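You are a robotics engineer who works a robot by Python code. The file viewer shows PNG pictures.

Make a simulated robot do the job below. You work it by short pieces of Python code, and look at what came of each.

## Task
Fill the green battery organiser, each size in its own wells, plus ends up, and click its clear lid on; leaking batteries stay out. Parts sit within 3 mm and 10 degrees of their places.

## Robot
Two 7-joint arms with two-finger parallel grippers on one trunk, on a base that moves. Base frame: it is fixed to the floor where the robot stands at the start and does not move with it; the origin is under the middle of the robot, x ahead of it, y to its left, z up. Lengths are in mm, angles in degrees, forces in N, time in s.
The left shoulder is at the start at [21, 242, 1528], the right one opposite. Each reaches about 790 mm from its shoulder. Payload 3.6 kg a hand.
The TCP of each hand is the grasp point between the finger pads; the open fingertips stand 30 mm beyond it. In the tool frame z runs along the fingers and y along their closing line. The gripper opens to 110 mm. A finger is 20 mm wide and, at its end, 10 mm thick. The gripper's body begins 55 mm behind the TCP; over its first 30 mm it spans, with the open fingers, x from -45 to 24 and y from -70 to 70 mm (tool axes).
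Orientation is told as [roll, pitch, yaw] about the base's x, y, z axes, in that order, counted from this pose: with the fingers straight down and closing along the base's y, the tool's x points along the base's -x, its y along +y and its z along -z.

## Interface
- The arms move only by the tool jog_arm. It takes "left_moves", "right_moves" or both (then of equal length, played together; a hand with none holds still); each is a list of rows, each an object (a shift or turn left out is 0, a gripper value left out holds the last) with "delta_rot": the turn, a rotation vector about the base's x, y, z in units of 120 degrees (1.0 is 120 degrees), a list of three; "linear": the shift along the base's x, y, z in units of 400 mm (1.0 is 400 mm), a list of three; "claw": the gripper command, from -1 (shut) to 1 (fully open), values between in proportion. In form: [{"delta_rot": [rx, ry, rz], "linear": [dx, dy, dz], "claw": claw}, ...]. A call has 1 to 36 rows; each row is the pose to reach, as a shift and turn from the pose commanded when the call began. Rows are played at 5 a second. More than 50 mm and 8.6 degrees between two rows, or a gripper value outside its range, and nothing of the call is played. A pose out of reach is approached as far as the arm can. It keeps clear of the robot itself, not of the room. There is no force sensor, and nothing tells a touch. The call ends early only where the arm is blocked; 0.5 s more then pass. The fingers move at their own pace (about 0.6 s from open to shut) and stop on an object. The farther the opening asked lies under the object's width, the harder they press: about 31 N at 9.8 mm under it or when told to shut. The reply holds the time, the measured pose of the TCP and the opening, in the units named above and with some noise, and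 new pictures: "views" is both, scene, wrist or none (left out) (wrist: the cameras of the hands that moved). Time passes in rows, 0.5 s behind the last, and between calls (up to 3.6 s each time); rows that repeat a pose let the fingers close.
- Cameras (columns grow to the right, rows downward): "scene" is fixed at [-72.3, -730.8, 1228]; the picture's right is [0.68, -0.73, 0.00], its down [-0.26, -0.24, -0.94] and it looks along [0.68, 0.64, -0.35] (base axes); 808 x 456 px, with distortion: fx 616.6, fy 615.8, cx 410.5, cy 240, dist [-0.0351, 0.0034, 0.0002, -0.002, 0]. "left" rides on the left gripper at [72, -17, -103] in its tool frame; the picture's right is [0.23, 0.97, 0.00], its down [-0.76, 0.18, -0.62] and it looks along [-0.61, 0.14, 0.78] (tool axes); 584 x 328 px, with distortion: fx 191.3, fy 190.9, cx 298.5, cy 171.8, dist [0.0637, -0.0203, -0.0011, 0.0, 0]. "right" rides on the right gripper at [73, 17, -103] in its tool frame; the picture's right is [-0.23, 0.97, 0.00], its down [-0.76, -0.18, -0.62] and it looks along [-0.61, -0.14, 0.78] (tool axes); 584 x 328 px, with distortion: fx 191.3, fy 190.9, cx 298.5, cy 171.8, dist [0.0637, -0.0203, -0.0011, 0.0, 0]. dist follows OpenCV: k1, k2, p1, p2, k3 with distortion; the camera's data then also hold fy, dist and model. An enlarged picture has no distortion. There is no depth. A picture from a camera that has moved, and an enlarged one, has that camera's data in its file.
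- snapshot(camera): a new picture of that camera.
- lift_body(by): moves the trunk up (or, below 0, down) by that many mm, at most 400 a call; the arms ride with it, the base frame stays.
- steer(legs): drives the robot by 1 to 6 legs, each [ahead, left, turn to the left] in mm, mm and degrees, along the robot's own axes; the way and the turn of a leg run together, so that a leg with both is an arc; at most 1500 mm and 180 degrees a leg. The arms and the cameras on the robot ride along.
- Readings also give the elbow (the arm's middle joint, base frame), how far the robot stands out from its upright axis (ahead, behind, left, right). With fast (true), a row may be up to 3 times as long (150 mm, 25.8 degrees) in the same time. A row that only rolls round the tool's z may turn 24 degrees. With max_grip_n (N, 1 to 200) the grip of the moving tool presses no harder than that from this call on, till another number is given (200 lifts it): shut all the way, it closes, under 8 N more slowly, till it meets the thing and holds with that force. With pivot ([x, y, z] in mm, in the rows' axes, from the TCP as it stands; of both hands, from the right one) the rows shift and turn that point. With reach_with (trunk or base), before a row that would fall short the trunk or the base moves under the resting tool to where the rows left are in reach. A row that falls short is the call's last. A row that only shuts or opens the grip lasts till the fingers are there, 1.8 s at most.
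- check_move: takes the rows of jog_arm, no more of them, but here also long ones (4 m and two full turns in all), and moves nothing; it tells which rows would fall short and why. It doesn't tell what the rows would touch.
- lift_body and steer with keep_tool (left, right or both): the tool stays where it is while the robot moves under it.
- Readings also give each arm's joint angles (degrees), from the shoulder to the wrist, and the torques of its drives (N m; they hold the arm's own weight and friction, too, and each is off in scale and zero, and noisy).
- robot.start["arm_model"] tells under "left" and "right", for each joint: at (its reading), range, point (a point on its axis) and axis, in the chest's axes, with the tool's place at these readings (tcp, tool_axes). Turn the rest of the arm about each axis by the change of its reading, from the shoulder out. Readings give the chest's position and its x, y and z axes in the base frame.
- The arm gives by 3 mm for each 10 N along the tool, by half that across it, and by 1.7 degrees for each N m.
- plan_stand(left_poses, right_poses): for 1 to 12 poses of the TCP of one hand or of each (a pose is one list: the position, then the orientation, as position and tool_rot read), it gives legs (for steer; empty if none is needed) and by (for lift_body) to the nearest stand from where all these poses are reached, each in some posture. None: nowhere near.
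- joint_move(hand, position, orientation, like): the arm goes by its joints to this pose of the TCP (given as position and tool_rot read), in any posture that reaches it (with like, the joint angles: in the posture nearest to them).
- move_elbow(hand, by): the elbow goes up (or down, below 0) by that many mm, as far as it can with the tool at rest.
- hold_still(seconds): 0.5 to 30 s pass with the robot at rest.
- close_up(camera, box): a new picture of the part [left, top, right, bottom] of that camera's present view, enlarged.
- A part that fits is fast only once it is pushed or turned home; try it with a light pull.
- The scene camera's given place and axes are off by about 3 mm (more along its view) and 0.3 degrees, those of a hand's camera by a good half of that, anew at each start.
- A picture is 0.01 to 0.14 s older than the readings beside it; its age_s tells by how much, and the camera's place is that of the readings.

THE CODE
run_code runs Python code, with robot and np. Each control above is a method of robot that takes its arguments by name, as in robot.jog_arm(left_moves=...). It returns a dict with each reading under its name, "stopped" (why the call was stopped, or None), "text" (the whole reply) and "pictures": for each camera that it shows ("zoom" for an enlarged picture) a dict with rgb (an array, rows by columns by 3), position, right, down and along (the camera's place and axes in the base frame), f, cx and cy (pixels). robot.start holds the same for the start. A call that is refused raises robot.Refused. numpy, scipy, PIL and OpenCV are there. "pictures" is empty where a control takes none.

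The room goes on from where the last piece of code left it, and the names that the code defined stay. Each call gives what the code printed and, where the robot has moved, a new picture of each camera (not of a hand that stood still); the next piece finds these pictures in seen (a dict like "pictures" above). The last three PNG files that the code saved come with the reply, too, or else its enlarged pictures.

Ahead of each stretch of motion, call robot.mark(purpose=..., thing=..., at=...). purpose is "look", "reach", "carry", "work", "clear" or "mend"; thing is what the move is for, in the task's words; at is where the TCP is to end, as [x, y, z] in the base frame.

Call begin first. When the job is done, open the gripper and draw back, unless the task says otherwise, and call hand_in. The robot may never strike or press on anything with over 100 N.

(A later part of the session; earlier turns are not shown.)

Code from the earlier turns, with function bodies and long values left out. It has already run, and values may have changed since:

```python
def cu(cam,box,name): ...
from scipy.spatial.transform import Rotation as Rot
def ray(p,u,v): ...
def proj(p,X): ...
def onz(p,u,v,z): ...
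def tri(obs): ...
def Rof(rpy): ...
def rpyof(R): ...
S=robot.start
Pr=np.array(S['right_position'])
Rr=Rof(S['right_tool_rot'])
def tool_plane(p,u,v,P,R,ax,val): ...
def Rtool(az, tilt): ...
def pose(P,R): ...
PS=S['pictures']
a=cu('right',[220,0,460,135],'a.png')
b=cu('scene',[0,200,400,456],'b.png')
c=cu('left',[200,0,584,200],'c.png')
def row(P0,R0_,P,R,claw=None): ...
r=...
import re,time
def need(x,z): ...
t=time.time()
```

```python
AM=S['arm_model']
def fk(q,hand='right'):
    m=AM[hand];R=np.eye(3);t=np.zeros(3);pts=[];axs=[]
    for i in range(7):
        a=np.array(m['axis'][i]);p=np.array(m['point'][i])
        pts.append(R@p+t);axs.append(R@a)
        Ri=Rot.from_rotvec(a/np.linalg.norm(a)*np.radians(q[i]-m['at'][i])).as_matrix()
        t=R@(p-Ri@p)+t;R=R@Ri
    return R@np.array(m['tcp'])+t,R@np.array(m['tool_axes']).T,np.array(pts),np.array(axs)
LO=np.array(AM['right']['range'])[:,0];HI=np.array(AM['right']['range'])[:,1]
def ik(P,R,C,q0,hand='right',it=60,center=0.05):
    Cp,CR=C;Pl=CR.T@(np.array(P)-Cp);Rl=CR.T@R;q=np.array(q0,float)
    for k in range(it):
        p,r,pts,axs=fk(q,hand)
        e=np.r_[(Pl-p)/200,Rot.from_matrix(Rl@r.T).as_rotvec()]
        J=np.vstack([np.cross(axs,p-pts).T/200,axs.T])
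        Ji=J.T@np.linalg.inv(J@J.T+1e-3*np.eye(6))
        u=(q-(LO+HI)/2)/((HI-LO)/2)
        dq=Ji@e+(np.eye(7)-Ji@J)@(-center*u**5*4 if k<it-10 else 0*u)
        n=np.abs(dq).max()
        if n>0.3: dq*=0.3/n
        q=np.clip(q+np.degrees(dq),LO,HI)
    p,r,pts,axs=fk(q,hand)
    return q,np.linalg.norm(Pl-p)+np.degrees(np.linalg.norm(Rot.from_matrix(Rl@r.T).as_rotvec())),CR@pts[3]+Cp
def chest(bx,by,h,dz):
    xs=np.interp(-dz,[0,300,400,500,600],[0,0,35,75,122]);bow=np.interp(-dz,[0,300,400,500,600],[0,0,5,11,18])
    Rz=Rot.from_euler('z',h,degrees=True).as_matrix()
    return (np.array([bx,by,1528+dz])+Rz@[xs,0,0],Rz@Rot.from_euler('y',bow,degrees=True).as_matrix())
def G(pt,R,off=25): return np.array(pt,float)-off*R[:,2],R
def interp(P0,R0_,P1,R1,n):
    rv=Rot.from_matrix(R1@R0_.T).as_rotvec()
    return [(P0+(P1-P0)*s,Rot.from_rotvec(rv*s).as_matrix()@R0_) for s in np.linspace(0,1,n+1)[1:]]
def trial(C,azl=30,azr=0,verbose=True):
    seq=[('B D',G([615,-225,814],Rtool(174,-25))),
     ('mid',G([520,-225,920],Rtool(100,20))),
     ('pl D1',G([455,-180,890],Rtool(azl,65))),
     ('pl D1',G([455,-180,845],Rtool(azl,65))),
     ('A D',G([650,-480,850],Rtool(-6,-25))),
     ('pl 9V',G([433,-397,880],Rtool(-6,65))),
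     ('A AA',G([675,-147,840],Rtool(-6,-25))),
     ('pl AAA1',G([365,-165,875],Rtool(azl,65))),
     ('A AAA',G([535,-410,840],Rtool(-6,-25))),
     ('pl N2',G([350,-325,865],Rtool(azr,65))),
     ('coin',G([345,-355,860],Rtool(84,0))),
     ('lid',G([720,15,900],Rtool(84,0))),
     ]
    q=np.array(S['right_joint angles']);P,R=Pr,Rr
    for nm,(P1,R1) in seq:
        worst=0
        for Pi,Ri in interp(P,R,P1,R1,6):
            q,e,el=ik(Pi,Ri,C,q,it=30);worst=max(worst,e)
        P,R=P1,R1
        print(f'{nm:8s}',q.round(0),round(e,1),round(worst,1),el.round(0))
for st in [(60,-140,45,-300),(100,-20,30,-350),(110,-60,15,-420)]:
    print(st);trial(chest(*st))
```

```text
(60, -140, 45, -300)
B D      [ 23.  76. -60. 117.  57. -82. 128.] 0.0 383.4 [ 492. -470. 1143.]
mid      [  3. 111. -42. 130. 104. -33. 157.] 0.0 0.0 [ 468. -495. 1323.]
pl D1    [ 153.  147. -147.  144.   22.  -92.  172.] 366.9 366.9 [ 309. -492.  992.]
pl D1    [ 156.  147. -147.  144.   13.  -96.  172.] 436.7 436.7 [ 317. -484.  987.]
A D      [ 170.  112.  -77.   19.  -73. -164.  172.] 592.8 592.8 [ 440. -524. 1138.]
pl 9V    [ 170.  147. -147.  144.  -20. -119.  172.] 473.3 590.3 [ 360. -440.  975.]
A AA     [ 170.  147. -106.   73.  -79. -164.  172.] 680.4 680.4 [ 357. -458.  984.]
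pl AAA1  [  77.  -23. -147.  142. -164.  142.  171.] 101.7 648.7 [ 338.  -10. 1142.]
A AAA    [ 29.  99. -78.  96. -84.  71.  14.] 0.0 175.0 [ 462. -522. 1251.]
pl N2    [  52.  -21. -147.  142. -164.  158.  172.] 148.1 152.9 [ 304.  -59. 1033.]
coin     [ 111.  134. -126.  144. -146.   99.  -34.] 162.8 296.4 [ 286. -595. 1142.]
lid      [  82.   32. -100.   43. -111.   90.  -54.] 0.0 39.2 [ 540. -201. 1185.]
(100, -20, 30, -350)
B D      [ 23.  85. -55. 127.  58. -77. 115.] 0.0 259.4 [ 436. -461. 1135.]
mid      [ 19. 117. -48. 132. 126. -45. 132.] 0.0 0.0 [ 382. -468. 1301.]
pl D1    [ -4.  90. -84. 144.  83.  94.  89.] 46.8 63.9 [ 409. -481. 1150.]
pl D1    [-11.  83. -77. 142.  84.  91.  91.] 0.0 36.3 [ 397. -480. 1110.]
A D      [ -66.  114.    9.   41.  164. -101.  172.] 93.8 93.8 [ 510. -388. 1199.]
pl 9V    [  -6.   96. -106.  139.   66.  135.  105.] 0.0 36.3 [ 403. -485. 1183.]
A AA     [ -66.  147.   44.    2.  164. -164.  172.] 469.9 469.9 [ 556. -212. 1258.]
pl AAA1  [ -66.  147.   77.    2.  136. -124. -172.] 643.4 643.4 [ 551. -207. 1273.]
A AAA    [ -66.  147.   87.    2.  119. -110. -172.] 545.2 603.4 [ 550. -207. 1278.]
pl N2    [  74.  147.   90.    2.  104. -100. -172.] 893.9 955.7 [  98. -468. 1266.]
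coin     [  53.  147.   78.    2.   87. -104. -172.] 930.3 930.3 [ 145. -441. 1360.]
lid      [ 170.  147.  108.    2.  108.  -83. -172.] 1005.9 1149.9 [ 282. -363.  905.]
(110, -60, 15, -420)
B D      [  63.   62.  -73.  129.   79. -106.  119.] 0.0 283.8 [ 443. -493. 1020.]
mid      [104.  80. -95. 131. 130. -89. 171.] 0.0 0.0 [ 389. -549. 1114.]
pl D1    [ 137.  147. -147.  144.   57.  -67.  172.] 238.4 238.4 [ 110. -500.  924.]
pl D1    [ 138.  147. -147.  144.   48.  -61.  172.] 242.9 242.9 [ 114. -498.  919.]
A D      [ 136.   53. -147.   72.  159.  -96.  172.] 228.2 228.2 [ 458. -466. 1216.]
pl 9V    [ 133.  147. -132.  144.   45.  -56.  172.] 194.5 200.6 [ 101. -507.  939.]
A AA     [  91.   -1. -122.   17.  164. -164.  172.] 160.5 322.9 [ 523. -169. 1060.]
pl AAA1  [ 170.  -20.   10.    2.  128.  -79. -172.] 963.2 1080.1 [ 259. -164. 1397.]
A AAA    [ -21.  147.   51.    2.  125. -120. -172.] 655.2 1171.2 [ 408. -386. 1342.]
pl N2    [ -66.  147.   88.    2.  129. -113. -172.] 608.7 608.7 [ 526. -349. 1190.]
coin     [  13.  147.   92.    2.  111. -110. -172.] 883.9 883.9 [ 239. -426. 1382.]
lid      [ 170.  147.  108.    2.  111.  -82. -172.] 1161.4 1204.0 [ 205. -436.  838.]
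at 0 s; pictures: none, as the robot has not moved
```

```python
m=AM['right'];AX=[np.array(a)/np.linalg.norm(a) for a in m['axis']];PT=[np.array(p) for p in m['point']];Q0=np.array(m['at'])
SH=PT[1];WR=PT[5];TR0=np.array(m['tool_axes']).T;WOFF=TR0.T@(WR-np.array(m['tcp']))
def rot(a,t):
    K=np.array([[0,-a[2],a[1]],[a[2],0,-a[0]],[-a[1],a[0],0]]);return np.eye(3)+np.sin(t)*K+(1-np.cos(t))*K@K
def sp1(w,u,v):
    u=u-w*(w@u);v=v-w*(w@v);return np.arctan2(w@np.cross(u,v),u@v)
def dec3(R,a,b,c):
    u=c;v=R@c;d=a@b
    al=(d*(b@u)-a@v)/(d*d-1);be=(d*(a@v)-b@u)/(d*d-1);n=np.cross(a,b)
    g2=(1-al*al-be*be-2*al*be*d)/(n@n)
    if g2<0: return []
    out=[]
    for s in (1,-1):
        z=al*a+be*b+s*np.sqrt(g2)*n
        t2=sp1(b,u,z);t1=sp1(a,z,v);M=(rot(a,t1)@rot(b,t2)).T@R
        out.append(np.degrees([t1,t2,sp1(c,b,M@b)]))
    return out
_q4=np.linspace(2,150,300);_d=np.array([np.linalg.norm(rot(AX[3],np.radians(q-Q0[3]))@(WR-PT[3])+PT[3]-SH) for q in _q4])
print(_d.max(),_q4[_d.argmax()],np.interp(144,_q4,_d))
def frame(a,b):
    a=a/np.linalg.norm(a);b=b-a*(a@b);b/=np.linalg.norm(b);return np.stack([a,b,np.cross(a,b)],1)
wrap=lambda x:(x+180)%360-180
def allik(P,R,C,phis=np.arange(0,131,10)):
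    Cp,CR=C;Pl=CR.T@(np.array(P)-Cp);Rl=CR.T@R;W=Pl+Rl@WOFF;d=np.linalg.norm(W-SH)
    i0=_d.argmax()
    if d>_d.max() : return [],d
    q4=np.interp(-d,-_d[i0:],_q4[i0:]);R4=rot(AX[3],np.radians(q4-Q0[3]));W0=R4@(WR-PT[3])+PT[3]
    F0=frame(W0-SH,PT[3]-SH);n=(W-SH)/d
    out_=np.array([0,-1.,0]);out_=out_-n*(n@out_);out_/=np.linalg.norm(out_);dn=np.cross(n,out_)
    res=[]
    for ph in phis:
        e=np.cos(np.radians(ph))*dn+np.sin(np.radians(ph))*out_
        R3=frame(n,e)@F0.T
        for s in dec3(R3,*AX[:3]):
            for w in dec3((R3@R4).T@Rl@TR0.T,*AX[4:]):
                q=wrap(np.r_[s+Q0[:3],q4,w+Q0[4:]])
                mg=np.minimum(q-LO,HI-q)
                if mg[:3].min()>0: res.append((ph,q,mg.min(),CR@(R3@(PT[3]-SH)+SH)+Cp))
    return res,d
def show(C,poses,phis=(30,60,90,120),br=-1):
    for nm,(P,R) in poses:
        res,d=allik(P,R,C,phis);print(nm,'d',round(d))
        for ph,q,mg,el in res:
            if q[5]*br>=0: print('    ',ph,q.round(0).astype(int),int(mg),el.round(0).astype(int))
KP=[('B D',G([615,-225,814],Rtool(174,-25))),
     ('pl D1 30',G([455,-180,890],Rtool(30,65))),
     ('pl D1 0',G([455,-180,890],Rtool(0,65))),
     ('A D',G([650,-480,850],Rtool(-6,-25))),
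     ('pl 9V',G([433,-397,880],Rtool(-6,65))),
     ('A AA',G([675,-147,840],Rtool(-6,-25))),
     ('pl AAA1',G([365,-165,875],Rtool(30,65))),
     ('A AAA',G([535,-410,840],Rtool(-6,-25))),
     ('pl N2',G([350,-325,865],Rtool(0,65)))]
for br in (-1,1): print('BR',br);show(chest(100,-20,30,-300),KP,br=br)
```

```text
602.8433161441278 10.909698996655518 241.9284817045848
BR -1
B D d 361
     30 [ -14   37    4  118   50 -101   80] 26 [ 303 -400  980]
     60 [-11  61 -16 118  53 -87  99] 26 [ 372 -454 1069]
     90 [ 49  78 -90 118  51 -70 118] 26 [ 447 -444 1168]
pl D1 30 d 259
     60 [-66  61 -10 140 -52 -57 -59] 0 [ 259 -519 1139]
     90 [  3  82 -90 140 -39 -90 -35] 3 [ 393 -481 1156]
pl D1 0 d 251
     30 [-51  25 -18 142 -43 -73 -80] 1 [ 119 -428 1027]
     60 [ -35   49  -41  142  -26 -106  -52] 1 [ 255 -464 1034]
     60 [ 145  131  139  142  -26 -106  -52] 1 [ 255 -464 1034]
     90 [   9   61  -90  142    8 -145  -11] 1 [ 391 -428 1052]
A D d 599
     30 [  40   58  -15   23   96 -130 -145] 21 [ 482 -380 1116]
     60 [  46   63  -49   23  120 -121 -148] 21 [ 484 -387 1131]
     90 [  59   65  -90   23  144 -112 -153] 18 [ 489 -387 1146]
     120 [  71   63 -131   23  170 -105 -160] -6 [ 498 -379 1158]
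pl 9V d 302
     90 [ -16   88  -91  131  -11 -129   20] 12 [ 384 -494 1192]
     90 [ 164   92   89  131  -11 -129   20] 6 [ 384 -494 1192]
A AA d 566
     30 [  43   32  -18   52  110 -149  -87] 14 [ 493 -254 1050]
     60 [  52   42  -51   52  122 -126  -97] 37 [ 512 -284 1091]
     90 [  68   47  -90   52  138 -106 -108] 25 [ 531 -288 1141]
     120 [  85   42 -129   52  159  -91 -121] 5 [ 545 -265 1188]
pl AAA1 d 269
     60 [-62  54 -33 138 -67 -67 -57] 4 [ 218 -510 1114]
     90 [ -12   68  -90  138  -46 -104  -38] 5 [ 350 -476 1087]
     90 [ 168  112   90  138  -46 -104  -38] 2 [ 350 -476 1087]
A AAA d 477
     30 [ -18   52   26   86  126 -153  -96] 11 [ 338 -454 1047]
     60 [ -32   71   16   86  124 -116 -116] 33 [ 362 -490 1132]
     90 [  50   92  -90   86  132  -87 -131] 31 [ 408 -482 1215]
     120 [ -46  109  -16   86  151  -64 -151] 13 [ 463 -432 1274]
pl N2 d 304
     90 [ -25   71  -90  131  -15 -145   14] 13 [ 333 -493 1110]
     90 [ 155  109   90  131  -15 -145   14] 13 [ 333 -493 1110]
BR 1
B D d 361
     30 [ -14   37    4  118  167  101 -163] -3 [ 303 -400  980]
     60 [ -11   61  -16  118 -178   87 -132] -13 [ 372 -454 1069]
     90 [  49   78  -90  118 -167   70 -101] -3 [ 447 -444 1168]
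pl D1 30 d 259
     60 [-66  61 -10 140  97  57  90] 0 [ 259 -519 1139]
     90 [  3  82 -90 140  88  90  92] 3 [ 393 -481 1156]
pl D1 0 d 251
     30 [-51  25 -18 142  96  73  60] 1 [ 119 -428 1027]
     60 [-35  49 -41 142  86 106  61] 1 [ 255 -464 1034]
     60 [145 131 139 142  86 106  61] 1 [ 255 -464 1034]
     90 [  9  61 -90 142  72 145  53] 1 [ 391 -428 1052]
A D d 599
     30 [  40   58  -15   23 -179  130  -59] -14 [ 482 -380 1116]
     60 [  46   63  -49   23 -143  121  -51] 20 [ 484 -387 1131]
     90 [  59   65  -90   23 -109  112  -46] 21 [ 489 -387 1146]
     120 [  71   63 -131   23  -76  105  -46] 16 [ 498 -379 1158]
pl 9V d 302
     90 [-16  88 -91 131  76 129 108] 12 [ 384 -494 1192]
     90 [164  92  89 131  76 129 108] 6 [ 384 -494 1192]
A AA d 566
     30 [ 43  32 -18  52 167 149 -29] -3 [ 493 -254 1050]
     60 [  52   42  -51   52 -147  126   -6] 16 [ 512 -284 1091]
     90 [  68   47  -90   52 -109  106    4] 49 [ 531 -288 1141]
     120 [  85   42 -129   52  -75   91    5] 18 [ 545 -265 1188]
pl AAA1 d 269
     60 [-62  54 -33 138  76  67  86] 4 [ 218 -510 1114]
     90 [-12  68 -90 138  69 104  77] 5 [ 350 -476 1087]
     90 [168 112  90 138  69 104  77] 2 [ 350 -476 1087]
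A AAA d 477
     30 [-18  52  26  86 178 153 -45] -13 [ 338 -454 1047]
     60 [ -32   71   16   86 -133  116  -13] 30 [ 362 -490 1132]
     90 [ 50  92 -90  86 -99  87  -2] 55 [ 408 -482 1215]
     120 [-46 109 -16  86 -64  64  -6] 19 [ 463 -432 1274]
pl N2 d 304
     90 [-25  71 -90 131  50 145  78] 13 [ 333 -493 1110]
     90 [155 109  90 131  50 145  78] 13 [ 333 -493 1110]
at 0 s; pictures: none, as the robot has not moved
```

```python
for uv in [(207,38),(217,55),(226,44),(260,66),(300,65),(250,57),(370,52),(440,36),(490,4)]: print(uv,onz(a,*uv,30),onz(a,*uv,120),onz(a,*uv,220))
for uv in [(226,179),(243,178)]: print('leg',onz(a,*uv,0))
for uv in [(255,8),(225,16),(200,10),(160,0)]: print('L',uv,onz(c,*uv,30),onz(c,*uv,120),onz(c,*uv,220))
a2=cu('right',[285,0,385,56],'a.png')
c2=cu('left',[300,0,420,60],'c.png')
```

```text
(207, 38) [ 131.51 -254.13   30.  ] [ 130.43 -255.94  120.  ] [ 129.22 -257.94  220.  ]
(217, 55) [ 160.21 -241.06   30.  ] [ 156.83 -243.91  120.  ] [ 153.06 -247.08  220.  ]
(226, 44) [ 147.96 -221.63   30.  ] [ 145.56 -226.04  120.  ] [ 142.88 -230.94  220.  ]
(260, 66) [ 194.88 -164.84   30.  ] [ 188.71 -173.8   120.  ] [ 181.86 -183.77  220.  ]
(300, 65) [210.37 -90.77  30.  ] [ 202.96 -105.68  120.  ] [ 194.72 -122.24  220.  ]
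(250, 57) [ 177.07 -181.23   30.  ] [ 172.33 -188.88  120.  ] [ 167.07 -197.38  220.  ]
(370, 52) [219.99  38.5   30.  ] [211.81  13.22 120.  ] [202.72 -14.87 220.  ]
(440, 36) [224.82 163.95  30.  ] [216.25 128.6  120.  ] [206.72  89.32 220.  ]
(490, 4) [198.05 246.74  30.  ] [191.63 204.75 120.  ] [184.49 158.1  220.  ]
leg [ 380.92 -263.44    0.  ]
leg [ 387.35 -226.48    0.  ]
L (255, 8) [142.99 265.4   30.  ] [152.71 242.88 120.  ] [163.5  217.86 220.  ]
L (225, 16) [182.05 181.67  30.  ] [188.89 165.31 120.  ] [196.49 147.13 220.  ]
L (200, 10) [186.48 100.12  30.  ] [193.    89.75 120.  ] [200.24  78.24 220.  ]
L (160, 0) [192.51 -27.41  30.  ] [198.59 -28.4  120.  ] [205.33 -29.49 220.  ]
{'position': array([ 118. , -276.6, 1151.7]), 'right': array([0.22, 0.97, 0.  ]), 'down': array([ 0.76, -0.18,  0.62]), 'along': array([ 0.61, -0.14, -0.78]), 'f': 1148.8, 'cx': 79.3, 'cy': 999.1, 'age_s': 0.12, 'rgb': (327, 584, 3)}
{'position': array([ 275.1,  -40.8, 1253.8]), 'right': array([-0.23,  0.97, -0.  ]), 'down': array([0.76, 0.18, 0.62]), 'along': array([ 0.61,  0.14, -0.78]), 'f': 964.4, 'cx': -7.4, 'cy': 853.5, 'age_s': 0.108, 'rgb': (327, 584, 3)}
at 0 s; pictures: a.png, c.png
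```

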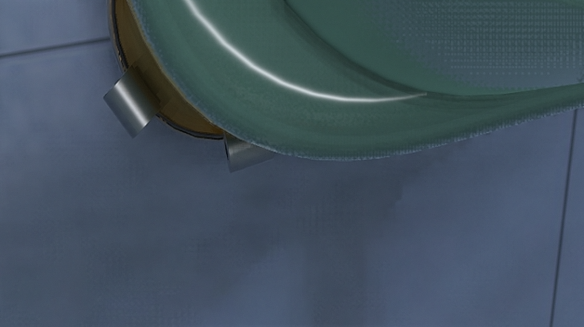

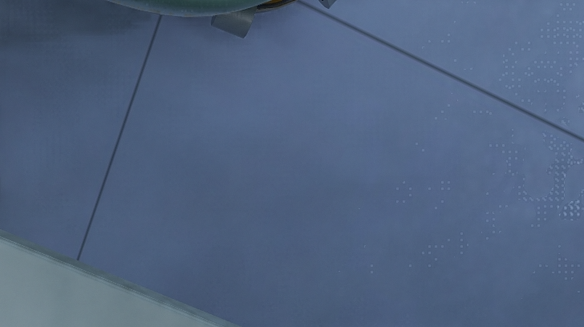

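```python
def ony(p,u,v,y):
    o,d=ray(p,u,v); return o+d*(y-o[1])/d[1]
for uv in [(45,160),(100,195),(130,290),(165,390),(190,395),(228,450)]: print(uv,ony(b,*uv,-60),ony(b,*uv,0))
for uv in [(0,0),(40,20),(45,60),(15,105),(0,122)]: print(uv,ony(PS['scene'],*uv,-400),ony(PS['scene'],*uv,-60))
r=robot.plan_stand(right_poses=[pose(*G([650,-480,815],Rtool(-6,-25))),pose(*G([675,-147,805],Rtool(-6,-25)))]);print(r['text'])
b2=cu('scene',[0,0,300,456],'b2.png')
```

```text
(45, 160) [ 52.14 -60.   967.15] [ 63.27   0.   943.82]
(100, 195) [ 74.14 -60.   936.9 ] [ 87.23   0.   910.86]
(130, 290) [ 77.65 -60.   870.85] [ 91.06   0.   838.91]
(165, 390) [ 83.53 -60.   794.22] [ 97.47   0.   755.42]
(190, 395) [ 96.74 -60.   782.99] [111.86   0.   743.19]
(228, 450) [111.71 -60.   729.69] [128.17   0.   685.12]
(0, 0) [  14.87 -400.   1232.89] [ 104.46  -60.   1237.91]
(40, 20) [  29.76 -400.   1224.06] [ 134.66  -60.   1220.01]
(45, 60) [  28.65 -400.   1206.07] [ 132.4   -60.   1183.54]
(15, 105) [  12.05 -400.   1186.82] [  98.74  -60.   1144.49]
(0, 122) [   4.41 -400.   1179.9 ] [  83.26  -60.   1130.47]
legs: [[225.0, 0.0, 0.0], [0.0, 0.0, 15.0]]
by: -400.0
{'position': array([ -72.3, -730.8, 1228. ]), 'right': array([ 0.68, -0.73,  0.  ]), 'down': array([-0.26, -0.24, -0.94]), 'along': array([ 0.68,  0.64, -0.35]), 'f': 604.3, 'cx': 429.3, 'cy': 239.7, 'age_s': 0.111, 'rgb': (455, 808, 3)}
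at 0 s; pictures: scene, b2.png
```

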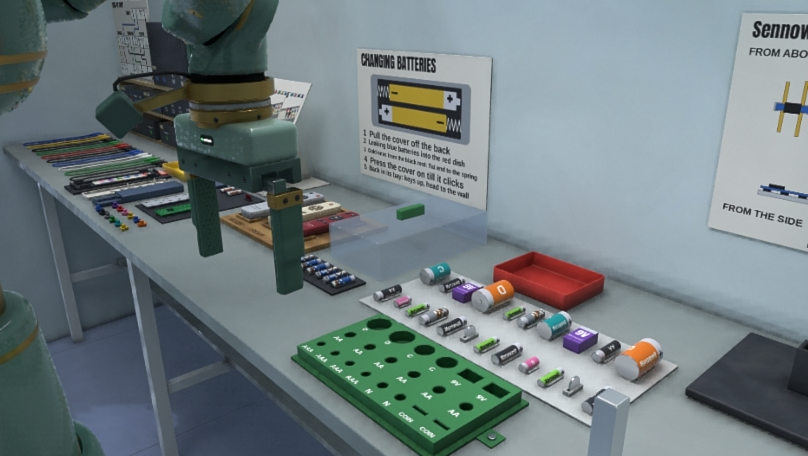

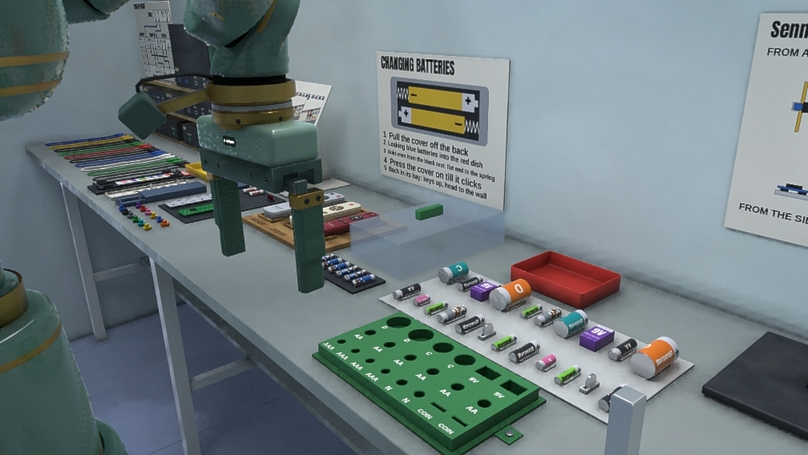

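```python
outline=np.array([(205,0),(205,-100),(197,-170),(180,-215),(160,-248),(128,-262),(80,-285)])
outline=np.vstack([np.linspace(outline[i],outline[i+1],6) for i in range(len(outline)-1)])
def legclear(bx,by,h):
    c_,s_=np.cos(np.radians(h)),np.sin(np.radians(h))
    p=outline@np.array([[c_,s_],[-s_,c_]])+[bx,by]
    dx=np.maximum(0,378-p[:,0]);dy=np.maximum(0,np.maximum(-266-p[:,1],p[:,1]+223))
    return np.hypot(dx,dy).min()
def wr(PR): return PR[0]+PR[1]@WOFF
far=np.array([wr(G([650,-480,820],Rtool(-6,-22))),wr(G([675,-147,805],Rtool(-6,-22)))])
best=[]
for azs in ((0,0,0),(30,15,0),(45,30,15),(60,45,30),(90,90,120)):
  near=np.array([wr(G([455,-180,875],Rtool(azs[0],67))),wr(G([409,-172,865],Rtool(azs[0],67))),wr(G([367,-165,862],Rtool(azs[0],67))),wr(G([400,-280,865],Rtool(azs[1],67))),wr(G([355,-260,862],Rtool(azs[1],67))),wr(G([387,-389,865],Rtool(azs[2],67))),wr(G([438,-355,870],Rtool(-6,67)))])
  L=[]
  for h in range(0,61,5):
    for bx in range(0,200,10):
      for by in range(-200,120,10):
        if legclear(bx,by,h)<25: continue
        for dz in (-200,-250,-300,-350,-400):
            Cp,CR=chest(bx,by,h,dz);s=Cp+CR@SH
            f=np.linalg.norm(far-s,axis=1).max();n=np.linalg.norm(near-s,axis=1).min()
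            body=np.hypot(near[:,0]-bx,near[:,1]-by).min()
            L.append((min(603-f,n-242,body-190),bx,by,h,dz,round(f),round(n),round(body),s.round(0)))
  L.sort(key=lambda x:-x[0]);print(azs)
  for l in L[:4]: print('  ',l)
```

```text
(0, 0, 0)
   (np.float64(36.28513357119084), 190, 70, 50, -350, 567, 288, 236, array([ 399.,  -57., 1177.]))
   (np.float64(35.94217890527315), 190, 60, 50, -350, 559, 284, 226, array([ 399.,  -67., 1177.]))
   (np.float64(35.567962647877835), 190, 60, 40, -300, 567, 296, 226, array([ 360., -112., 1228.]))
   (np.float64(35.50220703157629), 190, 60, 55, -350, 567, 297, 226, array([ 409.,  -48., 1177.]))
(30, 15, 0)
   (np.float64(71.6271469672464), 190, 0, 50, -300, 531, 320, 264, array([ 388., -140., 1228.]))
   (np.float64(71.40844680272005), 190, 0, 60, -350, 532, 319, 264, array([ 418.,  -88., 1177.]))
   (np.float64(68.10239370655012), 190, 10, 55, -350, 530, 310, 274, array([ 409.,  -98., 1177.]))
   (np.float64(67.4715387826418), 190, 10, 45, -300, 536, 313, 274, array([ 375., -147., 1228.]))
(45, 30, 15)
   (np.float64(86.06295641092191), 190, -30, 55, -300, 516, 328, 277, array([ 399., -152., 1228.]))
   (np.float64(80.76494510712371), 190, -30, 60, -300, 522, 341, 277, array([ 409., -134., 1228.]))
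   (np.float64(80.52522874373119), 180, -30, 55, -300, 522, 326, 279, array([ 389., -152., 1228.]))
   (np.float64(80.4303692029356), 190, -20, 55, -300, 523, 333, 287, array([ 399., -142., 1228.]))
(60, 45, 30)
   (np.float64(94.13947736507777), 190, -50, 60, -300, 509, 338, 289, array([ 409., -154., 1228.]))
   (np.float64(89.77064358177728), 190, -40, 55, -300, 510, 332, 299, array([ 399., -162., 1228.]))
   (np.float64(89.02736792424446), 190, -60, 60, -300, 502, 332, 279, array([ 409., -164., 1228.]))
   (np.float64(89.00558551638727), 180, -60, 60, -300, 509, 331, 281, array([ 399., -164., 1228.]))
(90, 90, 120)
   (np.float64(98.86340930689539), 190, -50, 55, -300, 503, 342, 289, array([ 399., -172., 1228.]))
   (np.float64(94.89700501626089), 190, -40, 50, -300, 506, 337, 299, array([ 388., -180., 1228.]))
   (np.float64(94.13947736507777), 190, -50, 60, -300, 509, 353, 289, array([ 409., -154., 1228.]))
   (np.float64(93.59356552538787), 190, -30, 60, -350, 509, 340, 309, array([ 418., -118., 1177.]))
at 0 s; pictures: none, as the robot has not moved
```

```python
def keyposes(azs):
    return [('B D',G([615,-225,814],Rtool(174,-23))),('B N',G([505,-375,804],Rtool(174,-23))),('B AA',G([530,-100,804],Rtool(174,-23))),
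     ('A D',G([650,-480,820],Rtool(-6,-23))),('A AA',G([675,-147,805],Rtool(-6,-23))),('A AA12',G([535,-482,830],Rtool(-6,-23))),('A N',G([560,-135,830],Rtool(-6,-23))),
     ('pD1',G([455,-180,875],Rtool(azs[0],67))),('pAAA1',G([367,-165,862],Rtool(azs[0],67))),('pAAA4',G([355,-260,862],Rtool(azs[1],67))),
     ('pAA6',G([387,-389,865],Rtool(azs[2],67))),('p9V',G([438,-355,870],Rtool(-6,67)))]
def score(C,KP,br=-1,verbose=False):
    out=[]
    for nm,(P,R) in KP:
        res,d=allik(P,R,C,(40,55,70,85,100))
        ms=[(min(mg,abs(q[5])-15),ph,q) for ph,q,mg,el in res if q[5]*br>=0 and q[0]<120]
        mm=max(ms,key=lambda x:x[0]) if ms else (-99,0,np.zeros(7))
        out.append(min(mm[0],(603-d)/1.5))
        if verbose: print(nm,round(d),mm[1],mm[2].round(0).astype(int),round(mm[0]),[(p_,int(m_)) for m_,p_,_ in ms])
    return min(out)
t=time.time()
for azs in ((30,15,0),(45,35,15),(60,45,25)):
    KP=keyposes(azs);L=[]
    for h in (10,20,30,40):
      for by in (-90,-50,-10,30):
        bx=max([x for x in range(0,171,5) if legclear(x,by,h)>=25])
        for dz in (-250,-300,-350):
            L.append((round(score(chest(bx,by,h,dz),KP),1),bx,by,h,dz))
    L.sort(reverse=True);print(azs,L[:6])
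print(time.time()-t)
```

```text
(30, 15, 0) [(np.float64(8.2), 105, -50, 40, -250), (np.float64(7.7), 140, -10, 30, -300), (np.float64(7.4), 170, 30, 30, -300), (np.float64(7.3), 170, 30, 20, -300), (np.float64(7.0), 105, -50, 40, -300), (np.float64(7.0), 90, -90, 30, -300)]
(45, 35, 15) [(np.float64(11.0), 140, -10, 30, -300), (np.float64(10.0), 105, -50, 40, -300), (np.float64(9.4), 110, -50, 30, -300), (np.float64(8.2), 105, -50, 40, -250), (np.float64(8.2), 90, -90, 40, -300), (np.float64(7.4), 90, -90, 30, -300)]
(60, 45, 25) [(np.float64(9.0), 90, -90, 40, -300), (np.float64(8.2), 105, -50, 40, -250), (np.float64(6.9), 170, 30, 30, -250), (np.float64(6.7), 90, -90, 30, -300), (np.float64(5.5), 140, -10, 30, -250), (np.float64(5.1), 170, -10, 40, -300)]
5.314178466796875
at 0 s; pictures: none, as the robot has not moved
```

```python
for st,azs in [((140,-10,30,-300),(45,35,15)),((140,-10,30,-300),(90,90,125)),((140,-10,30,-300),(70,60,40)),((140,-10,30,-300),(30,20,0))]:
  for br in (-1,1):
    print(st,azs,br);score(chest(*st),keyposes(azs)[7 if azs[0]!=45 else 0:],br,True)
```

```text
(140, -10, 30, -300) (45, 35, 15) -1
B D 333 40 [-23  45   2 124  52 -98  89] 20 [(40, 19), (55, 19), (70, 19), (85, 19), (100, 7)]
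B N 311 85 [  31  103 -106  129    4  -46  139] 15 [(55, 0), (70, 10), (85, 14), (100, 11)]
B AA 306 40 [ -10   32  -25  130   43 -121  113] 14 [(40, 13), (55, 13), (70, 13), (85, 13), (100, 13)]
A D 575 40 [  10   64   -4   46  109 -124 -138] 34 [(40, 33), (55, 30), (70, 26), (85, 21), (100, 15)]
A AA 534 70 [  47   50  -60   67  121 -110  -98] 43 [(40, 28), (55, 41), (70, 43), (85, 36), (100, 28)]
A AA12 485 85 [  58   99 -107   84  132  -78 -147] 25 [(40, 18), (55, 5), (55, 3), (70, 11), (85, 24), (100, 15)]
A N 422 70 [  29   61  -48  102  118 -109  -77] 42 [(40, 16), (55, 37), (70, 41), (85, 41), (100, 34)]
pD1 293 85 [-47  83 -46 133 -66 -74 -32] 11 [(85, 10)]
pAAA1 302 85 [-32  72 -74 131 -70 -84 -39] 13 [(70, 4), (70, 6), (85, 12), (100, 12)]
pAAA4 337 85 [ -45   75  -72  123  -67 -104  -17] 21 [(70, 1), (85, 20), (100, 20)]
pAA6 372 100 [   4   77 -133  115  -15 -153   38] 11 [(85, 10), (100, 11)]
p9V 304 85 [ -40   78  -67  131  -15 -135   14] 13 [(85, 13), (100, -2)]
(140, -10, 30, -300) (45, 35, 15) 1
B D 333 100 [  90   78 -140  124 -169   66  -87] -5 [(40, -8), (55, -15), (70, -10), (85, -7), (100, -5)]
B N 311 100 [-25 105 -60 129 149  50 -45] 15 [(55, -13), (70, -7), (85, 3), (100, 14)]
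B AA 306 40 [ -10   32  -25  130  141  121 -150] 14 [(40, 13), (55, 13), (70, 6), (85, -2), (100, -10)]
A D 575 85 [  42   77  -77   46 -102   98  -31] 44 [(40, 6), (55, 25), (70, 44), (85, 44), (100, 32)]
A AA 534 85 [  59   53  -82   67 -113   99   15] 51 [(40, -7), (55, 13), (70, 32), (85, 50), (100, 41)]
A AA12 485 100 [ -1 100 -60  84 -75  66 -13] 47 [(40, 18), (55, 5), (55, 3), (70, 11), (85, 40), (100, 46)]
A N 422 85 [  51   66  -78  102 -116   93   41] 42 [(40, -12), (55, 12), (70, 31), (85, 41), (100, 34)]
pD1 293 85 [-47  83 -46 133  73  74 107] 11 [(85, 10)]
pAAA1 302 85 [-32  72 -74 131  62  84  92] 13 [(70, 4), (70, 6), (85, 12), (100, 12)]
pAAA4 337 85 [-45  75 -72 123  48 104  98] 21 [(70, 1), (85, 20), (100, 20)]
pAA6 372 100 [   4   77 -133  115   37  153   90] 11 [(85, 10), (100, 11)]
p9V 304 85 [-40  78 -67 131  65 135  93] 13 [(85, 13), (100, -2)]
(140, -10, 30, -300) (90, 90, 125) -1
pD1 364 100 [ -44  100  -37  117 -122  -54    6] 22 [(85, 20), (100, 21)]
pAAA1 334 0 [0 0 0 0 0 0 0] -99 []
pAAA4 384 85 [  31   96 -129  112 -129  -66    0] 18 [(85, 17)]
pAA6 494 100 [ -55   97  -39   81 -149  -96   26] 11 [(85, 2), (100, 11)]
p9V 304 85 [ -40   78  -67  131  -15 -135   14] 13 [(85, 13), (100, -2)]
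(140, -10, 30, -300) (90, 90, 125) 1
pD1 364 100 [-44 100 -37 117  29  55 157] 15 [(85, -3), (100, 15)]
pAAA1 334 0 [0 0 0 0 0 0 0] -99 []
pAAA4 384 85 [  31   96 -129  112   15   66  144] 18 [(85, 17)]
pAA6 494 85 [  42   95 -123   81  -40   97  157] 15 [(85, 14), (100, 11)]
p9V 304 85 [-40  78 -67 131  65 135  93] 13 [(85, 13), (100, -2)]
(140, -10, 30, -300) (70, 60, 40) -1
pD1 330 85 [  52   96 -135  125 -103  -51  -13] 12 [(85, 11), (100, 1)]
pAAA1 317 85 [-51  83 -47 128 -96 -58 -31] 15 [(85, 15)]
pAAA4 360 85 [110  96 138 118 -92 -84 -15] 9 [(85, 9)]
pAA6 417 85 [ 109   96  130  104  -67 -114   15] 17 [(85, 16)]
p9V 304 85 [ -40   78  -67  131  -15 -135   14] 13 [(85, 13), (100, -2)]
(140, -10, 30, -300) (70, 60, 40) 1
pD1 330 85 [  52   96 -135  125   50   51  140] 12 [(85, 11), (100, 1)]
pAAA1 317 85 [-51  83 -47 128  53  58 118] 15 [(85, 15)]
pAAA4 360 85 [110  96 138 118  40  84 116] 9 [(85, 9)]
pAA6 417 85 [109  96 130 104  37 114 119] 17 [(85, 16)]
p9V 304 85 [-40  78 -67 131  65 135  93] 13 [(85, 13), (100, -2)]
(140, -10, 30, -300) (30, 20, 0) -1
pD1 278 70 [-58  67 -31 136 -59 -74 -44] 8 [(70, 7), (85, 7), (100, 7)]
pAAA1 299 70 [-53  57 -51 132 -70 -83 -45] 12 [(70, 12), (85, 12), (100, 12)]
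pAAA4 325 85 [ -40   67  -77  126  -52 -118  -14] 18 [(70, 0), (70, 12), (85, 17), (100, 17)]
pAA6 344 85 [ -48   76  -71  122  -23 -138   23] 18 [(85, 18)]
p9V 304 85 [ -40   78  -67  131  -15 -135   14] 13 [(85, 13), (100, -2)]
(140, -10, 30, -300) (30, 20, 0) 1
pD1 278 70 [-58  67 -31 136  79  74  94] 8 [(70, 7), (85, 7), (100, 7)]
pAAA1 299 70 [-53  57 -51 132  63  83  87] 12 [(70, 12), (85, 12), (100, 12)]
pAAA4 325 85 [-40  67 -77 126  49 118  86] 18 [(70, 0), (70, 12), (85, 17), (100, 17)]
pAA6 344 85 [-48  76 -71 122  52 138  98] 18 [(85, 18)]
p9V 304 85 [-40  78 -67 131  65 135  93] 13 [(85, 13), (100, -2)]
at 0 s; pictures: none, as the robot has not moved
```

```python
C0=(np.array(S['chest position']),np.array(S['chest axes']).T)
def emu(C,seq):
    rows=[]
    for P,R in seq:
        M=C0[1]@C[1].T
        rows.append(row(Pr,Rr,C0[0]+M@(P-C[0]),M@R))
    return robot.check_move(right_moves=rows)['text']
def up(PR,h): return PR[0]+[0,0,h],PR[1]
T=23
def cycA(b,w,az):
    pk=G(b,Rtool(-6,-T));pl=G(w,Rtool(az,90-T))
    return [up(pk,50),pk,up(pk,70),up(pl,45),pl,up(pl,35)]
def cycB(b,w,az):
    pk=G(b,Rtool(174,-T));pl=G(w,Rtool(az,90-T))
    mid=G([(b[0]+w[0])/2,(b[1]+w[1])/2,910],Rtool(-96,20))
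    return [up(pk,50),pk,up(pk,70),mid,up(pl,45),pl,up(pl,35)]
def tests(C,azs):
    a0,a1,a2=azs
    T_={'D':cycB([615,-225,814],[455,-180,845],a0)+cycA([650,-480,814],[451,-229,845],a0),
       '9V':cycB([640,-105,810],[446,-274,840],a1)+cycA([665,-185,806],[438,-355,840],-6)+cycA([650,-395,806],[433,-397,840],-6),
       'AA':cycB([610,-435,804],[387,-389,840],a2)+cycA([675,-147,804],[409,-172,840],a0)+cycA([535,-482,804],[391,-345,840],a2),
       'N':cycB([510,-380,803],[350,-323,826],a2)+cycA([560,-170,802],[367,-163,836],a0)+cycA([535,-410,802],[357,-258,836],a1)}
    for k,s in T_.items(): print('  ',k,emu(C,s)[:330])
t=time.time()
for st in [(90,-90,30,-300),(110,-50,30,-300),(140,-10,30,-300),(120,-70,20,-300)]:
    for azs in [(45,35,15),(20,10,0)]:
        print(st,azs,legclear(*st[:3]).round(0));tests(chest(*st),azs)
print(time.time()-t)
```

```text
h reach_with the robot looks for a place from which the rows are in reach)
(90, -90, 30, -300) (20, 10, 0) 25.0
   D right hand would fall short: row 5, 6, 7, 8, 11 (row 5: joint 3, 6 at its end (1 is at the shoulder); short by 35.0 mm and 39.0 degrees; another posture of the arm reaches the last pose; with reach_with the robot looks for a place from which the rows are in reach)
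   9V right hand would fall short: row 5, 6, 7, 8, 11 (row 5: joint 3, 4, 6 at its end (1 is at the shoulder); short by 56.0 mm and 40.0 degrees; another posture of the arm reaches the last pose; with reach_with the robot looks for a place from which the rows are in reach)
   AA right hand would fall short: row 5, 6, 7, 8, 14, 17, 18, 19 (row 5: joint 4 at its end (1 is at the shoulder); short by 111.0 mm and 82.0 degrees; another posture of the arm reaches the last pose; with reach_with the robot looks for a place from which the rows are in reach)
   N right hand would fall short: row 4, 5, 6, 7, 8, 9, 10, 11, 12, 13, 14, 15, 17, 18, 19 (row 4: joint 2, 4 at its end (1 is at the shoulder); short by 4.0 mm and 3.0 degrees; another posture of the arm reaches the last pose; with reach_with the robot looks for a place from which the rows are in reach)
(110, -50, 30, -300) (45, 35, 15) 27.0
   D right hand would fall short: row 11 (row 11: joint 5 at its end (1 is at the shoulder); short by 217.0 mm and 191.0 degrees; another posture of the arm reaches the last pose; with reach_with the robot looks for a place from which the rows are in reach)
   9V right hand would fall short: row 11, 12, 13, 14 (row 11: joint 4 at its end (1 is at the shoulder); short by 119.0 mm and 44.0 degrees; another posture of the arm reaches the last pose; with reach_with the robot looks for a place from which the rows are in reach)
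   AA right hand would fall short: row 5, 6, 7, 8, 17, 18, 19 (row 5: joint 4 at its end (1 is at the shoulder); short by 117.0 mm and 99.0 degrees; another posture of the arm reaches the last pose; with reach_with the robot looks for a place from which the rows are in reach)
   N right hand would fall short: row 4, 5, 6, 7, 8, 11, 13, 17, 18, 19 (row 4: joint 2, 4 at its end (1 is at the shoulder); short by 27.0 mm and 27.0 degrees; another posture of the arm reaches the last pose; with reach_with the robot looks for a place from which the rows are in reach)
(110, -50, 30, -300) (20, 10, 0) 27.0
   D right hand would fall short: row 5, 6, 7, 8, 11 (row 5: joint 4 at its end (1 is at the shoulder); short by 59.0 mm and 67.0 degrees; another posture of the arm reaches the last pose; with reach_with the robot looks for a place from which the rows are in reach)
   9V right hand would fall short: row 5, 6, 7, 8, 11, 12, 13, 14 (row 5: joint 4 at its end (1 is at the shoulder); short by 92.0 mm and 65.0 degrees; another posture of the arm reaches the last pose; with reach_with the robot looks for a place from which the rows are in reach)
   AA right hand would fall short: row 5, 6, 7, 8, 11, 12, 13, 14, 17 (row 5: joint 4 at its end (1 is at the shoulder); short by 116.0 mm and 87.0 degrees; another posture of the arm reaches the last pose; with reach_with the robot looks for a place from which the rows are in reach)
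   N right hand would fall short: row 4, 5, 6, 7, 8, 11, 12, 13, 14, 17, 18, 19 (row 4: joint 2, 4 at its end (1 is at the shoulder); short by 27.0 mm and 27.0 degrees; another posture of the arm reaches the last pose; with reach_with the robot looks for a place from which the rows are in reach)
(140, -10, 30, -300) (45, 35, 15) 25.0
   D right hand would fall short: row 8, 11, 12, 13 (row 8: joint 5 at its end (1 is at the shoulder); short by 188.0 mm and 149.0 degrees; another posture of the arm reaches the last pose; with reach_with the robot looks for a place from which the rows are in reach)
   9V right hand would fall short: row 11, 12, 13, 14 (row 11: joint 4 at its end (1 is at the shoulder); short by 138.0 mm and 52.0 degrees; another posture of the arm reaches the last pose; with reach_with the robot looks for a place from which the rows are in reach)
   AA right hand would fall short: row 5, 6, 7, 8, 17, 18, 19 (row 5: joint 4 at its end (1 is at the shoulder); short by 120.0 mm and 102.0 degrees; another posture of the arm reaches the last pose; with reach_with the robot looks for a place from which the rows are in reach)
   N right hand would fall short: row 4, 5, 6, 7, 8, 11, 12, 13, 14, 17, 18, 19 (row 4: joint 4 at its end (1 is at the shoulder); short by 36.0 mm and 38.0 degrees; another posture of the arm reaches the last pose; with reach_with the robot looks for a place from which the rows are in reach)
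(140, -10, 30, -300) (20, 10, 0) 25.0
   D right hand would fall short: row 5, 6, 7, 8 (row 5: joint 4 at its end (1 is at the shoulder); short by 85.0 mm and 96.0 degrees; another posture of the arm reaches the last pose; with reach_with the robot looks for a place from which the rows are in reach)
   9V right hand would fall short: row 5, 6, 7, 8, 11, 12, 13, 14 (row 5: joint 4 at its end (1 is at the shoulder); short by 121.0 mm and 87.0 degrees; another posture of the arm reaches the last pose; with reach_with the robot looks for a place from which the rows are in reach)
   AA right hand would fall short: row 5, 6, 7, 8, 11, 12, 13, 14 (row 5: joint 4 at its end (1 is at the shoulder); short by 120.0 mm and 89.0 degrees; another posture of the arm reaches the last pose; with reach_with the robot looks for a place from which the rows are in reach)
   N right hand would fall short: row 4, 5, 6, 7, 8, 11, 12, 13, 14, 17, 18, 19 (row 4: joint 4 at its end (1 is at the shoulder); short by 36.0 mm and 38.0 degrees; another posture of the arm reaches the last pose; with reach_with the robot looks for a place from which the rows are in reach)
(120, -70, 20, -300) (45, 35, 15) 18.0
   D every row is in reach
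   9V right hand would fall short: row 11, 14, 15, 16, 17 (row 11: joint 4 at its end (1 is at the shoulder); short by 93.0 mm and 36.0 degrees; another posture of the arm reaches the last pose; with reach_with the robot looks for a place from which the rows are in reach)
   AA right hand would fall short: row 5, 6, 7, 8, 9, 10, 11, 12, 13, 14, 15, 16, 17, 18, 19 (row 5: joint 4 at its end (1 is at the shoulder); short by 111.0 mm and 94.0 degrees; another posture of the arm reaches the last pose; with reach_with the robot looks for a place from which the rows are in reach)
   N right hand would fall short: row 5, 6, 7, 8, 9, 10, 11, 12, 13, 14, 15, 17 (row 5: joint 4 at its end (1 is at the shoulder); short by 115.0 mm and 119.0 degrees; another posture of the arm reaches the last pose; with reach_with the robot looks for a place from which the rows are in reach)
(120, -70, 20, -300) (20, 10, 0) 18.0
   D right hand would fall short: row 5, 6, 7, 8, 11 (row 5: joint 3, 6 at its end (1 is at the shoulder); short by 35.0 mm and 39.0 degrees; another posture of the arm reaches the last pose; with reach_with the robot looks for a place from which the rows are in reach)
   9V right hand would fall short: row 5, 6, 7, 8, 11 (row 5: joint 3, 4, 6 at its end (1 is at the shoulder); short by 56.0 mm and 40.0 degrees; another posture of the arm reaches the last pose; with reach_with the robot looks for a place from which the rows are in reach)
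   AA right hand would fall short: row 5, 6, 7, 8, 9, 10, 11, 12, 13, 14, 15, 17, 18, 19 (row 5: joint 4 at its end (1 is at the shoulder); short by 109.0 mm and 81.0 degrees; another posture of the arm reaches the last pose; with reach_with the robot looks for a place from which the rows are in reach)
   N right hand would fall short: row 5, 6, 7, 8, 9, 10, 11, 12, 13, 14, 15, 17, 18, 19 (row 5: joint 4 at its end (1 is at the shoulder); short by 117.0 mm and 105.0 degrees; another posture of the arm reaches the last pose; with reach_with the robot looks for a place from which the rows are in reach)
77.20958042144775
at 0 s; pictures: scene
```

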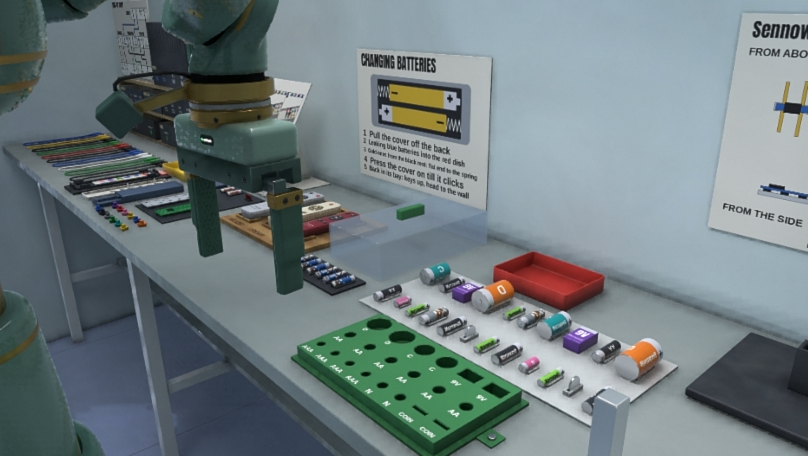

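```python
def keyposes2(az):
    return [('B D',G([615,-225,814],Rtool(174,-23))),('B N',G([505,-375,850],Rtool(174,-23))),('B AA',G([530,-100,850],Rtool(174,-23))),
     ('A D',G([650,-480,820],Rtool(-6,-23))),('A AA',G([675,-147,805],Rtool(-6,-23))),('A AA12',G([535,-482,830],Rtool(-6,-23))),('A N',G([560,-135,830],Rtool(-6,-23))),
     ('pD1',G([455,-180,875],Rtool(az,67))),('pAAA1',G([367,-165,862],Rtool(az,67))),('pN2',G([350,-323,830],Rtool(az,67))),
     ('pAA6',G([387,-389,865],Rtool(az,67))),('p9V',G([438,-355,840],Rtool(174,67))),('p9V2',G([433,-397,880],Rtool(174,67)))]
def score2(C,KP,verbose=False,br=-1):
    out=[]
    for nm,(P,R) in KP:
        res,d=allik(P,R,C,(60,75,90,105,120,135))
        ms=[(min(mg,abs(q[5])-15),ph,q) for ph,q,mg,el in res if q[5]*br>=0 and q[2]<0]
        mm=max(ms,key=lambda x:x[0]) if ms else (-99,0,np.zeros(7))
        out.append(min(mm[0],(603-d)/1.5))
        if verbose: print(nm,round(d),mm[1],mm[2].round(0).astype(int),round(mm[0]),[(p_,int(m_)) for m_,p_,_ in ms])
    return min(out)
KP=keyposes2(135);L=[]
for h in (10,20,30,40,50):
  for by in (-170,-130,-90,-50,-10,30):
    bx=max([x for x in range(0,171,5) if legclear(x,by,h)>=25])
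    for dz in (-250,-300,-350,-400):
        L.append((round(float(score2(chest(bx,by,h,dz),KP)),1),bx,by,h,dz))
L.sort(reverse=True);print(L[:12])
for az in (110,135,174):
    print(az);score2(chest(*L[0][1:]),keyposes2(az),True)
```

```text
[(1.3, 75, -130, 50, -250), (1.0, 170, 30, 30, -250), (0.8, 105, -50, 40, -250), (0.6, 60, -170, 50, -250), (0.5, 90, -90, 40, -250), (-2.3, 85, -90, 50, -250), (-2.8, 85, -90, 50, -350), (-3.3, 140, -10, 30, -250), (-4.4, 75, -130, 50, -300), (-4.5, 170, -50, 50, -300), (-4.9, 140, -10, 30, -350), (-4.9, 75, -130, 50, -350)]
110
B D 375 60 [-23  62 -13 114  48 -83 118] 30 [(60, 29), (75, 29), (90, 29), (105, 1)]
B N 291 75 [  62  106 -139  134   13  -61  150] 8 [(75, 8), (90, 3), (105, -1)]
B AA 340 60 [   7   49  -40  123   59 -119  145] 21 [(60, 21), (75, 18), (90, 11), (105, 4), (120, -2)]
A D 573 60 [ -21   75  -16   47  136  -91 -147] 25 [(60, 24), (75, 16), (90, 3), (105, -11)]
A AA 570 60 [  37   51  -48   49  116 -102 -106] 47 [(60, 47), (75, 37), (90, 26), (105, 14), (120, 1)]
A AA12 481 75 [  64  102 -130   85  139  -57 -151] 17 [(60, 4), (75, 16), (90, 7), (105, -10), (120, 0)]
A N 465 60 [  13   58  -31   90  111 -101  -80] 53 [(60, 52), (75, 48), (90, 42), (105, 22)]
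pD1 417 90 [  15   87  -90  104 -137  -52   20] 27 [(75, 4), (90, 26)]
pAAA1 378 90 [   7   81  -90  113 -126  -43   -6] 28 [(60, -12), (75, 11), (90, 27)]
pN2 459 90 [ -14   79  -90   92 -122  -75    1] 42 [(75, 10), (90, 42), (105, 5)]
pAA6 484 90 [ -19   84  -90   84 -117  -92   10] 47 [(90, 46)]
p9V 518 60 [ -22   66  -22   73  159 -122   70] 5 [(60, 4), (75, 0), (90, -8), (105, -13)]
p9V2 498 60 [ -46   70    0   80  162 -123   69] 2 [(60, 2), (75, -1), (90, -8)]
135
B D 375 60 [-23  62 -13 114  48 -83 118] 30 [(60, 29), (75, 29), (90, 29), (105, 1)]
B N 291 75 [  62  106 -139  134   13  -61  150] 8 [(75, 8), (90, 3), (105, -1)]
B AA 340 60 [   7   49  -40  123   59 -119  145] 21 [(60, 21), (75, 18), (90, 11), (105, 4), (120, -2)]
A D 573 60 [ -21   75  -16   47  136  -91 -147] 25 [(60, 24), (75, 16), (90, 3), (105, -11)]
A AA 570 60 [  37   51  -48   49  116 -102 -106] 47 [(60, 47), (75, 37), (90, 26), (105, 14), (120, 1)]
A AA12 481 75 [  64  102 -130   85  139  -57 -151] 17 [(60, 4), (75, 16), (90, 7), (105, -10), (120, 0)]
A N 465 60 [  13   58  -31   90  111 -101  -80] 53 [(60, 52), (75, 48), (90, 42), (105, 22)]
pD1 456 60 [-32  66  -9  93 163 -78  77] 1 [(60, 1), (75, -11), (90, -5)]
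pAAA1 408 60 [-39  64 -13 106 152 -60  72] 12 [(60, 12), (75, -2), (90, -8), (105, 1)]
pN2 466 90 [  -1   81  -90   90 -155  -69   17] 9 [(60, -9), (75, -7), (90, 8)]
pAA6 490 90 [  -6   87  -90   82 -148  -86   19] 16 [(90, 16)]
p9V 518 60 [ -22   66  -22   73  159 -122   70] 5 [(60, 4), (75, 0), (90, -8), (105, -13)]
p9V2 498 60 [ -46   70    0   80  162 -123   69] 2 [(60, 2), (75, -1), (90, -8)]
174
B D 375 60 [-23  62 -13 114  48 -83 118] 30 [(60, 29), (75, 29), (90, 29), (105, 1)]
B N 291 75 [  62  106 -139  134   13  -61  150] 8 [(75, 8), (90, 3), (105, -1)]
B AA 340 60 [   7   49  -40  123   59 -119  145] 21 [(60, 21), (75, 18), (90, 11), (105, 4), (120, -2)]
A D 573 60 [ -21   75  -16   47  136  -91 -147] 25 [(60, 24), (75, 16), (90, 3), (105, -11)]
A AA 570 60 [  37   51  -48   49  116 -102 -106] 47 [(60, 47), (75, 37), (90, 26), (105, 14), (120, 1)]
A AA12 481 75 [  64  102 -130   85  139  -57 -151] 17 [(60, 4), (75, 16), (90, 7), (105, -10), (120, 0)]
A N 465 60 [  13   58  -31   90  111 -101  -80] 53 [(60, 52), (75, 48), (90, 42), (105, 22)]
pD1 501 60 [   7   58  -34   79  161 -125   98] 3 [(60, 2), (75, 0), (90, -7), (105, -15), (120, -3)]
pAAA1 450 60 [  -3   56  -33   95  148 -107   96] 16 [(60, 16), (75, 11), (90, 4), (105, -6)]
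pN2 462 60 [ -34   64  -18   91  147 -103   70] 17 [(60, 17), (75, 11), (90, 2), (105, -8)]
pAA6 474 60 [ -51   69   -1   87  155 -111   65] 9 [(60, 9), (75, 4), (90, -3)]
p9V 518 60 [ -22   66  -22   73  159 -122   70] 5 [(60, 4), (75, 0), (90, -8), (105, -13)]
p9V2 498 60 [ -46   70    0   80  162 -123   69] 2 [(60, 2), (75, -1), (90, -8)]
at 0 s; pictures: none, as the robot has not moved
```

```python
def dW(C,PR): return np.linalg.norm(wr(PR)-(C[0]+C[1]@SH))
def cycA(b,w,az,T=23):
    pk=G(b,Rtool(-6,-T));pl=G(w,Rtool(az,90-T))
    mid=G([max(w[0]+90,530),(b[1]+w[1])/2,895],Rtool(-6,45))
    mid2=G([w[0]+40,w[1],w[2]+55],Rtool((az-6)/2,60))
    return [up(pk,40),pk,up(pk,45),mid,mid2,up(pl,30),pl,up(pl,30),mid2,mid]
def cycB(b,w,az,T=23):
    pk=G(b,Rtool(174,-T));pl=G(w,Rtool(az,90-T))
    mid0=G([560,(b[1]+w[1])/2,890],Rtool(-96,0))
    mid=G([max(w[0]+90,530),(b[1]+w[1])/2,895],Rtool(-20,45))
    mid2=G([w[0]+40,w[1],w[2]+55],Rtool((az-6)/2,60))
    return [up(pk,40),pk,up(pk,45),mid0,mid,mid2,up(pl,30),pl,up(pl,30),mid2,mid]
def tests(C,azs):
    a0,a1,a2=azs
    T_={'D':cycB([615,-225,814],[455,-180,845],a0)+cycA([645,-480,814],[451,-229,845],a0,20),
       '9V':cycB([640,-105,810],[446,-274,840],a1)+cycA([665,-185,806],[438,-355,840],-6)+cycA([650,-395,806],[433,-397,840],-6),
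       'AA':cycB([610,-435,804],[387,-389,840],a2)+cycA([675,-147,804],[409,-172,840],a0)+cycA([535,-482,804],[391,-345,840],a2),
       'N':cycB([510,-380,803],[350,-323,826],a2)+cycA([560,-170,802],[367,-163,836],a0)+cycA([535,-410,802],[357,-258,836],a1)}
    for k,s in T_.items():
        ds=[dW(C,p) for p in s]
        print('  ',k,int(min(ds)),int(max(ds)),emu(C,s)[:170].replace('right hand would fall short:','').replace('(1 is at the shoulder)',''))
t=time.time()
for st in [(170,30,25,-270),(140,-10,30,-270),(105,-50,35,-270),(110,-60,8,-250)]:
    for azs in [(45,35,15),(20,10,0)]:
        print(st,azs,legclear(*st[:3]).round(0));tests(chest(*st),azs)
print(time.time()-t)
```

```text
(170, 30, 25, -270) (45, 35, 15) 32.0
   D 241 580  row 6, 7, 10, 11, 12, 17, 20, 21 (row 6: joint 4 at its end ; short by 56.0 mm and 46.0 degrees; another posture of the
   9V 239 558  row 5, 6, 7, 10, 11 (row 5: joint 4 at its end ; short by 8.0 mm and 16.0 degrees; another posture of the arm reaches t
   AA 232 534  row 15, 16, 17, 20, 21, 22, 23, 24, 25, 26, 27, 28, 29, 30, 31 (row 15: joint 4 at its end ; short by 24.0 mm and 11.0 
Traceback (most recent call last):
  File "code22", line 26, in <module>
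    print(st,azs,legclear(*st[:3]).round(0));tests(chest(*st),azs)
                                             ~~~~~^^^^^^^^^^^^^^^^
  File "code22", line 22, in tests
    print('  ',k,int(min(ds)),int(max(ds)),emu(C,s)[:170].replace('right hand would fall short:','').replace('(1 is at the shoulder)',''))
                                           ~~~^^^^^
  File "code20", line 8, in emu
    return robot.check_move(right_moves=rows)['text']
           ~~~~~~~~~~~~~~~~^^^^^^^^^^^^^^^^^^
Refused: row 30 goes too far
at 0 s; pictures: scene
```

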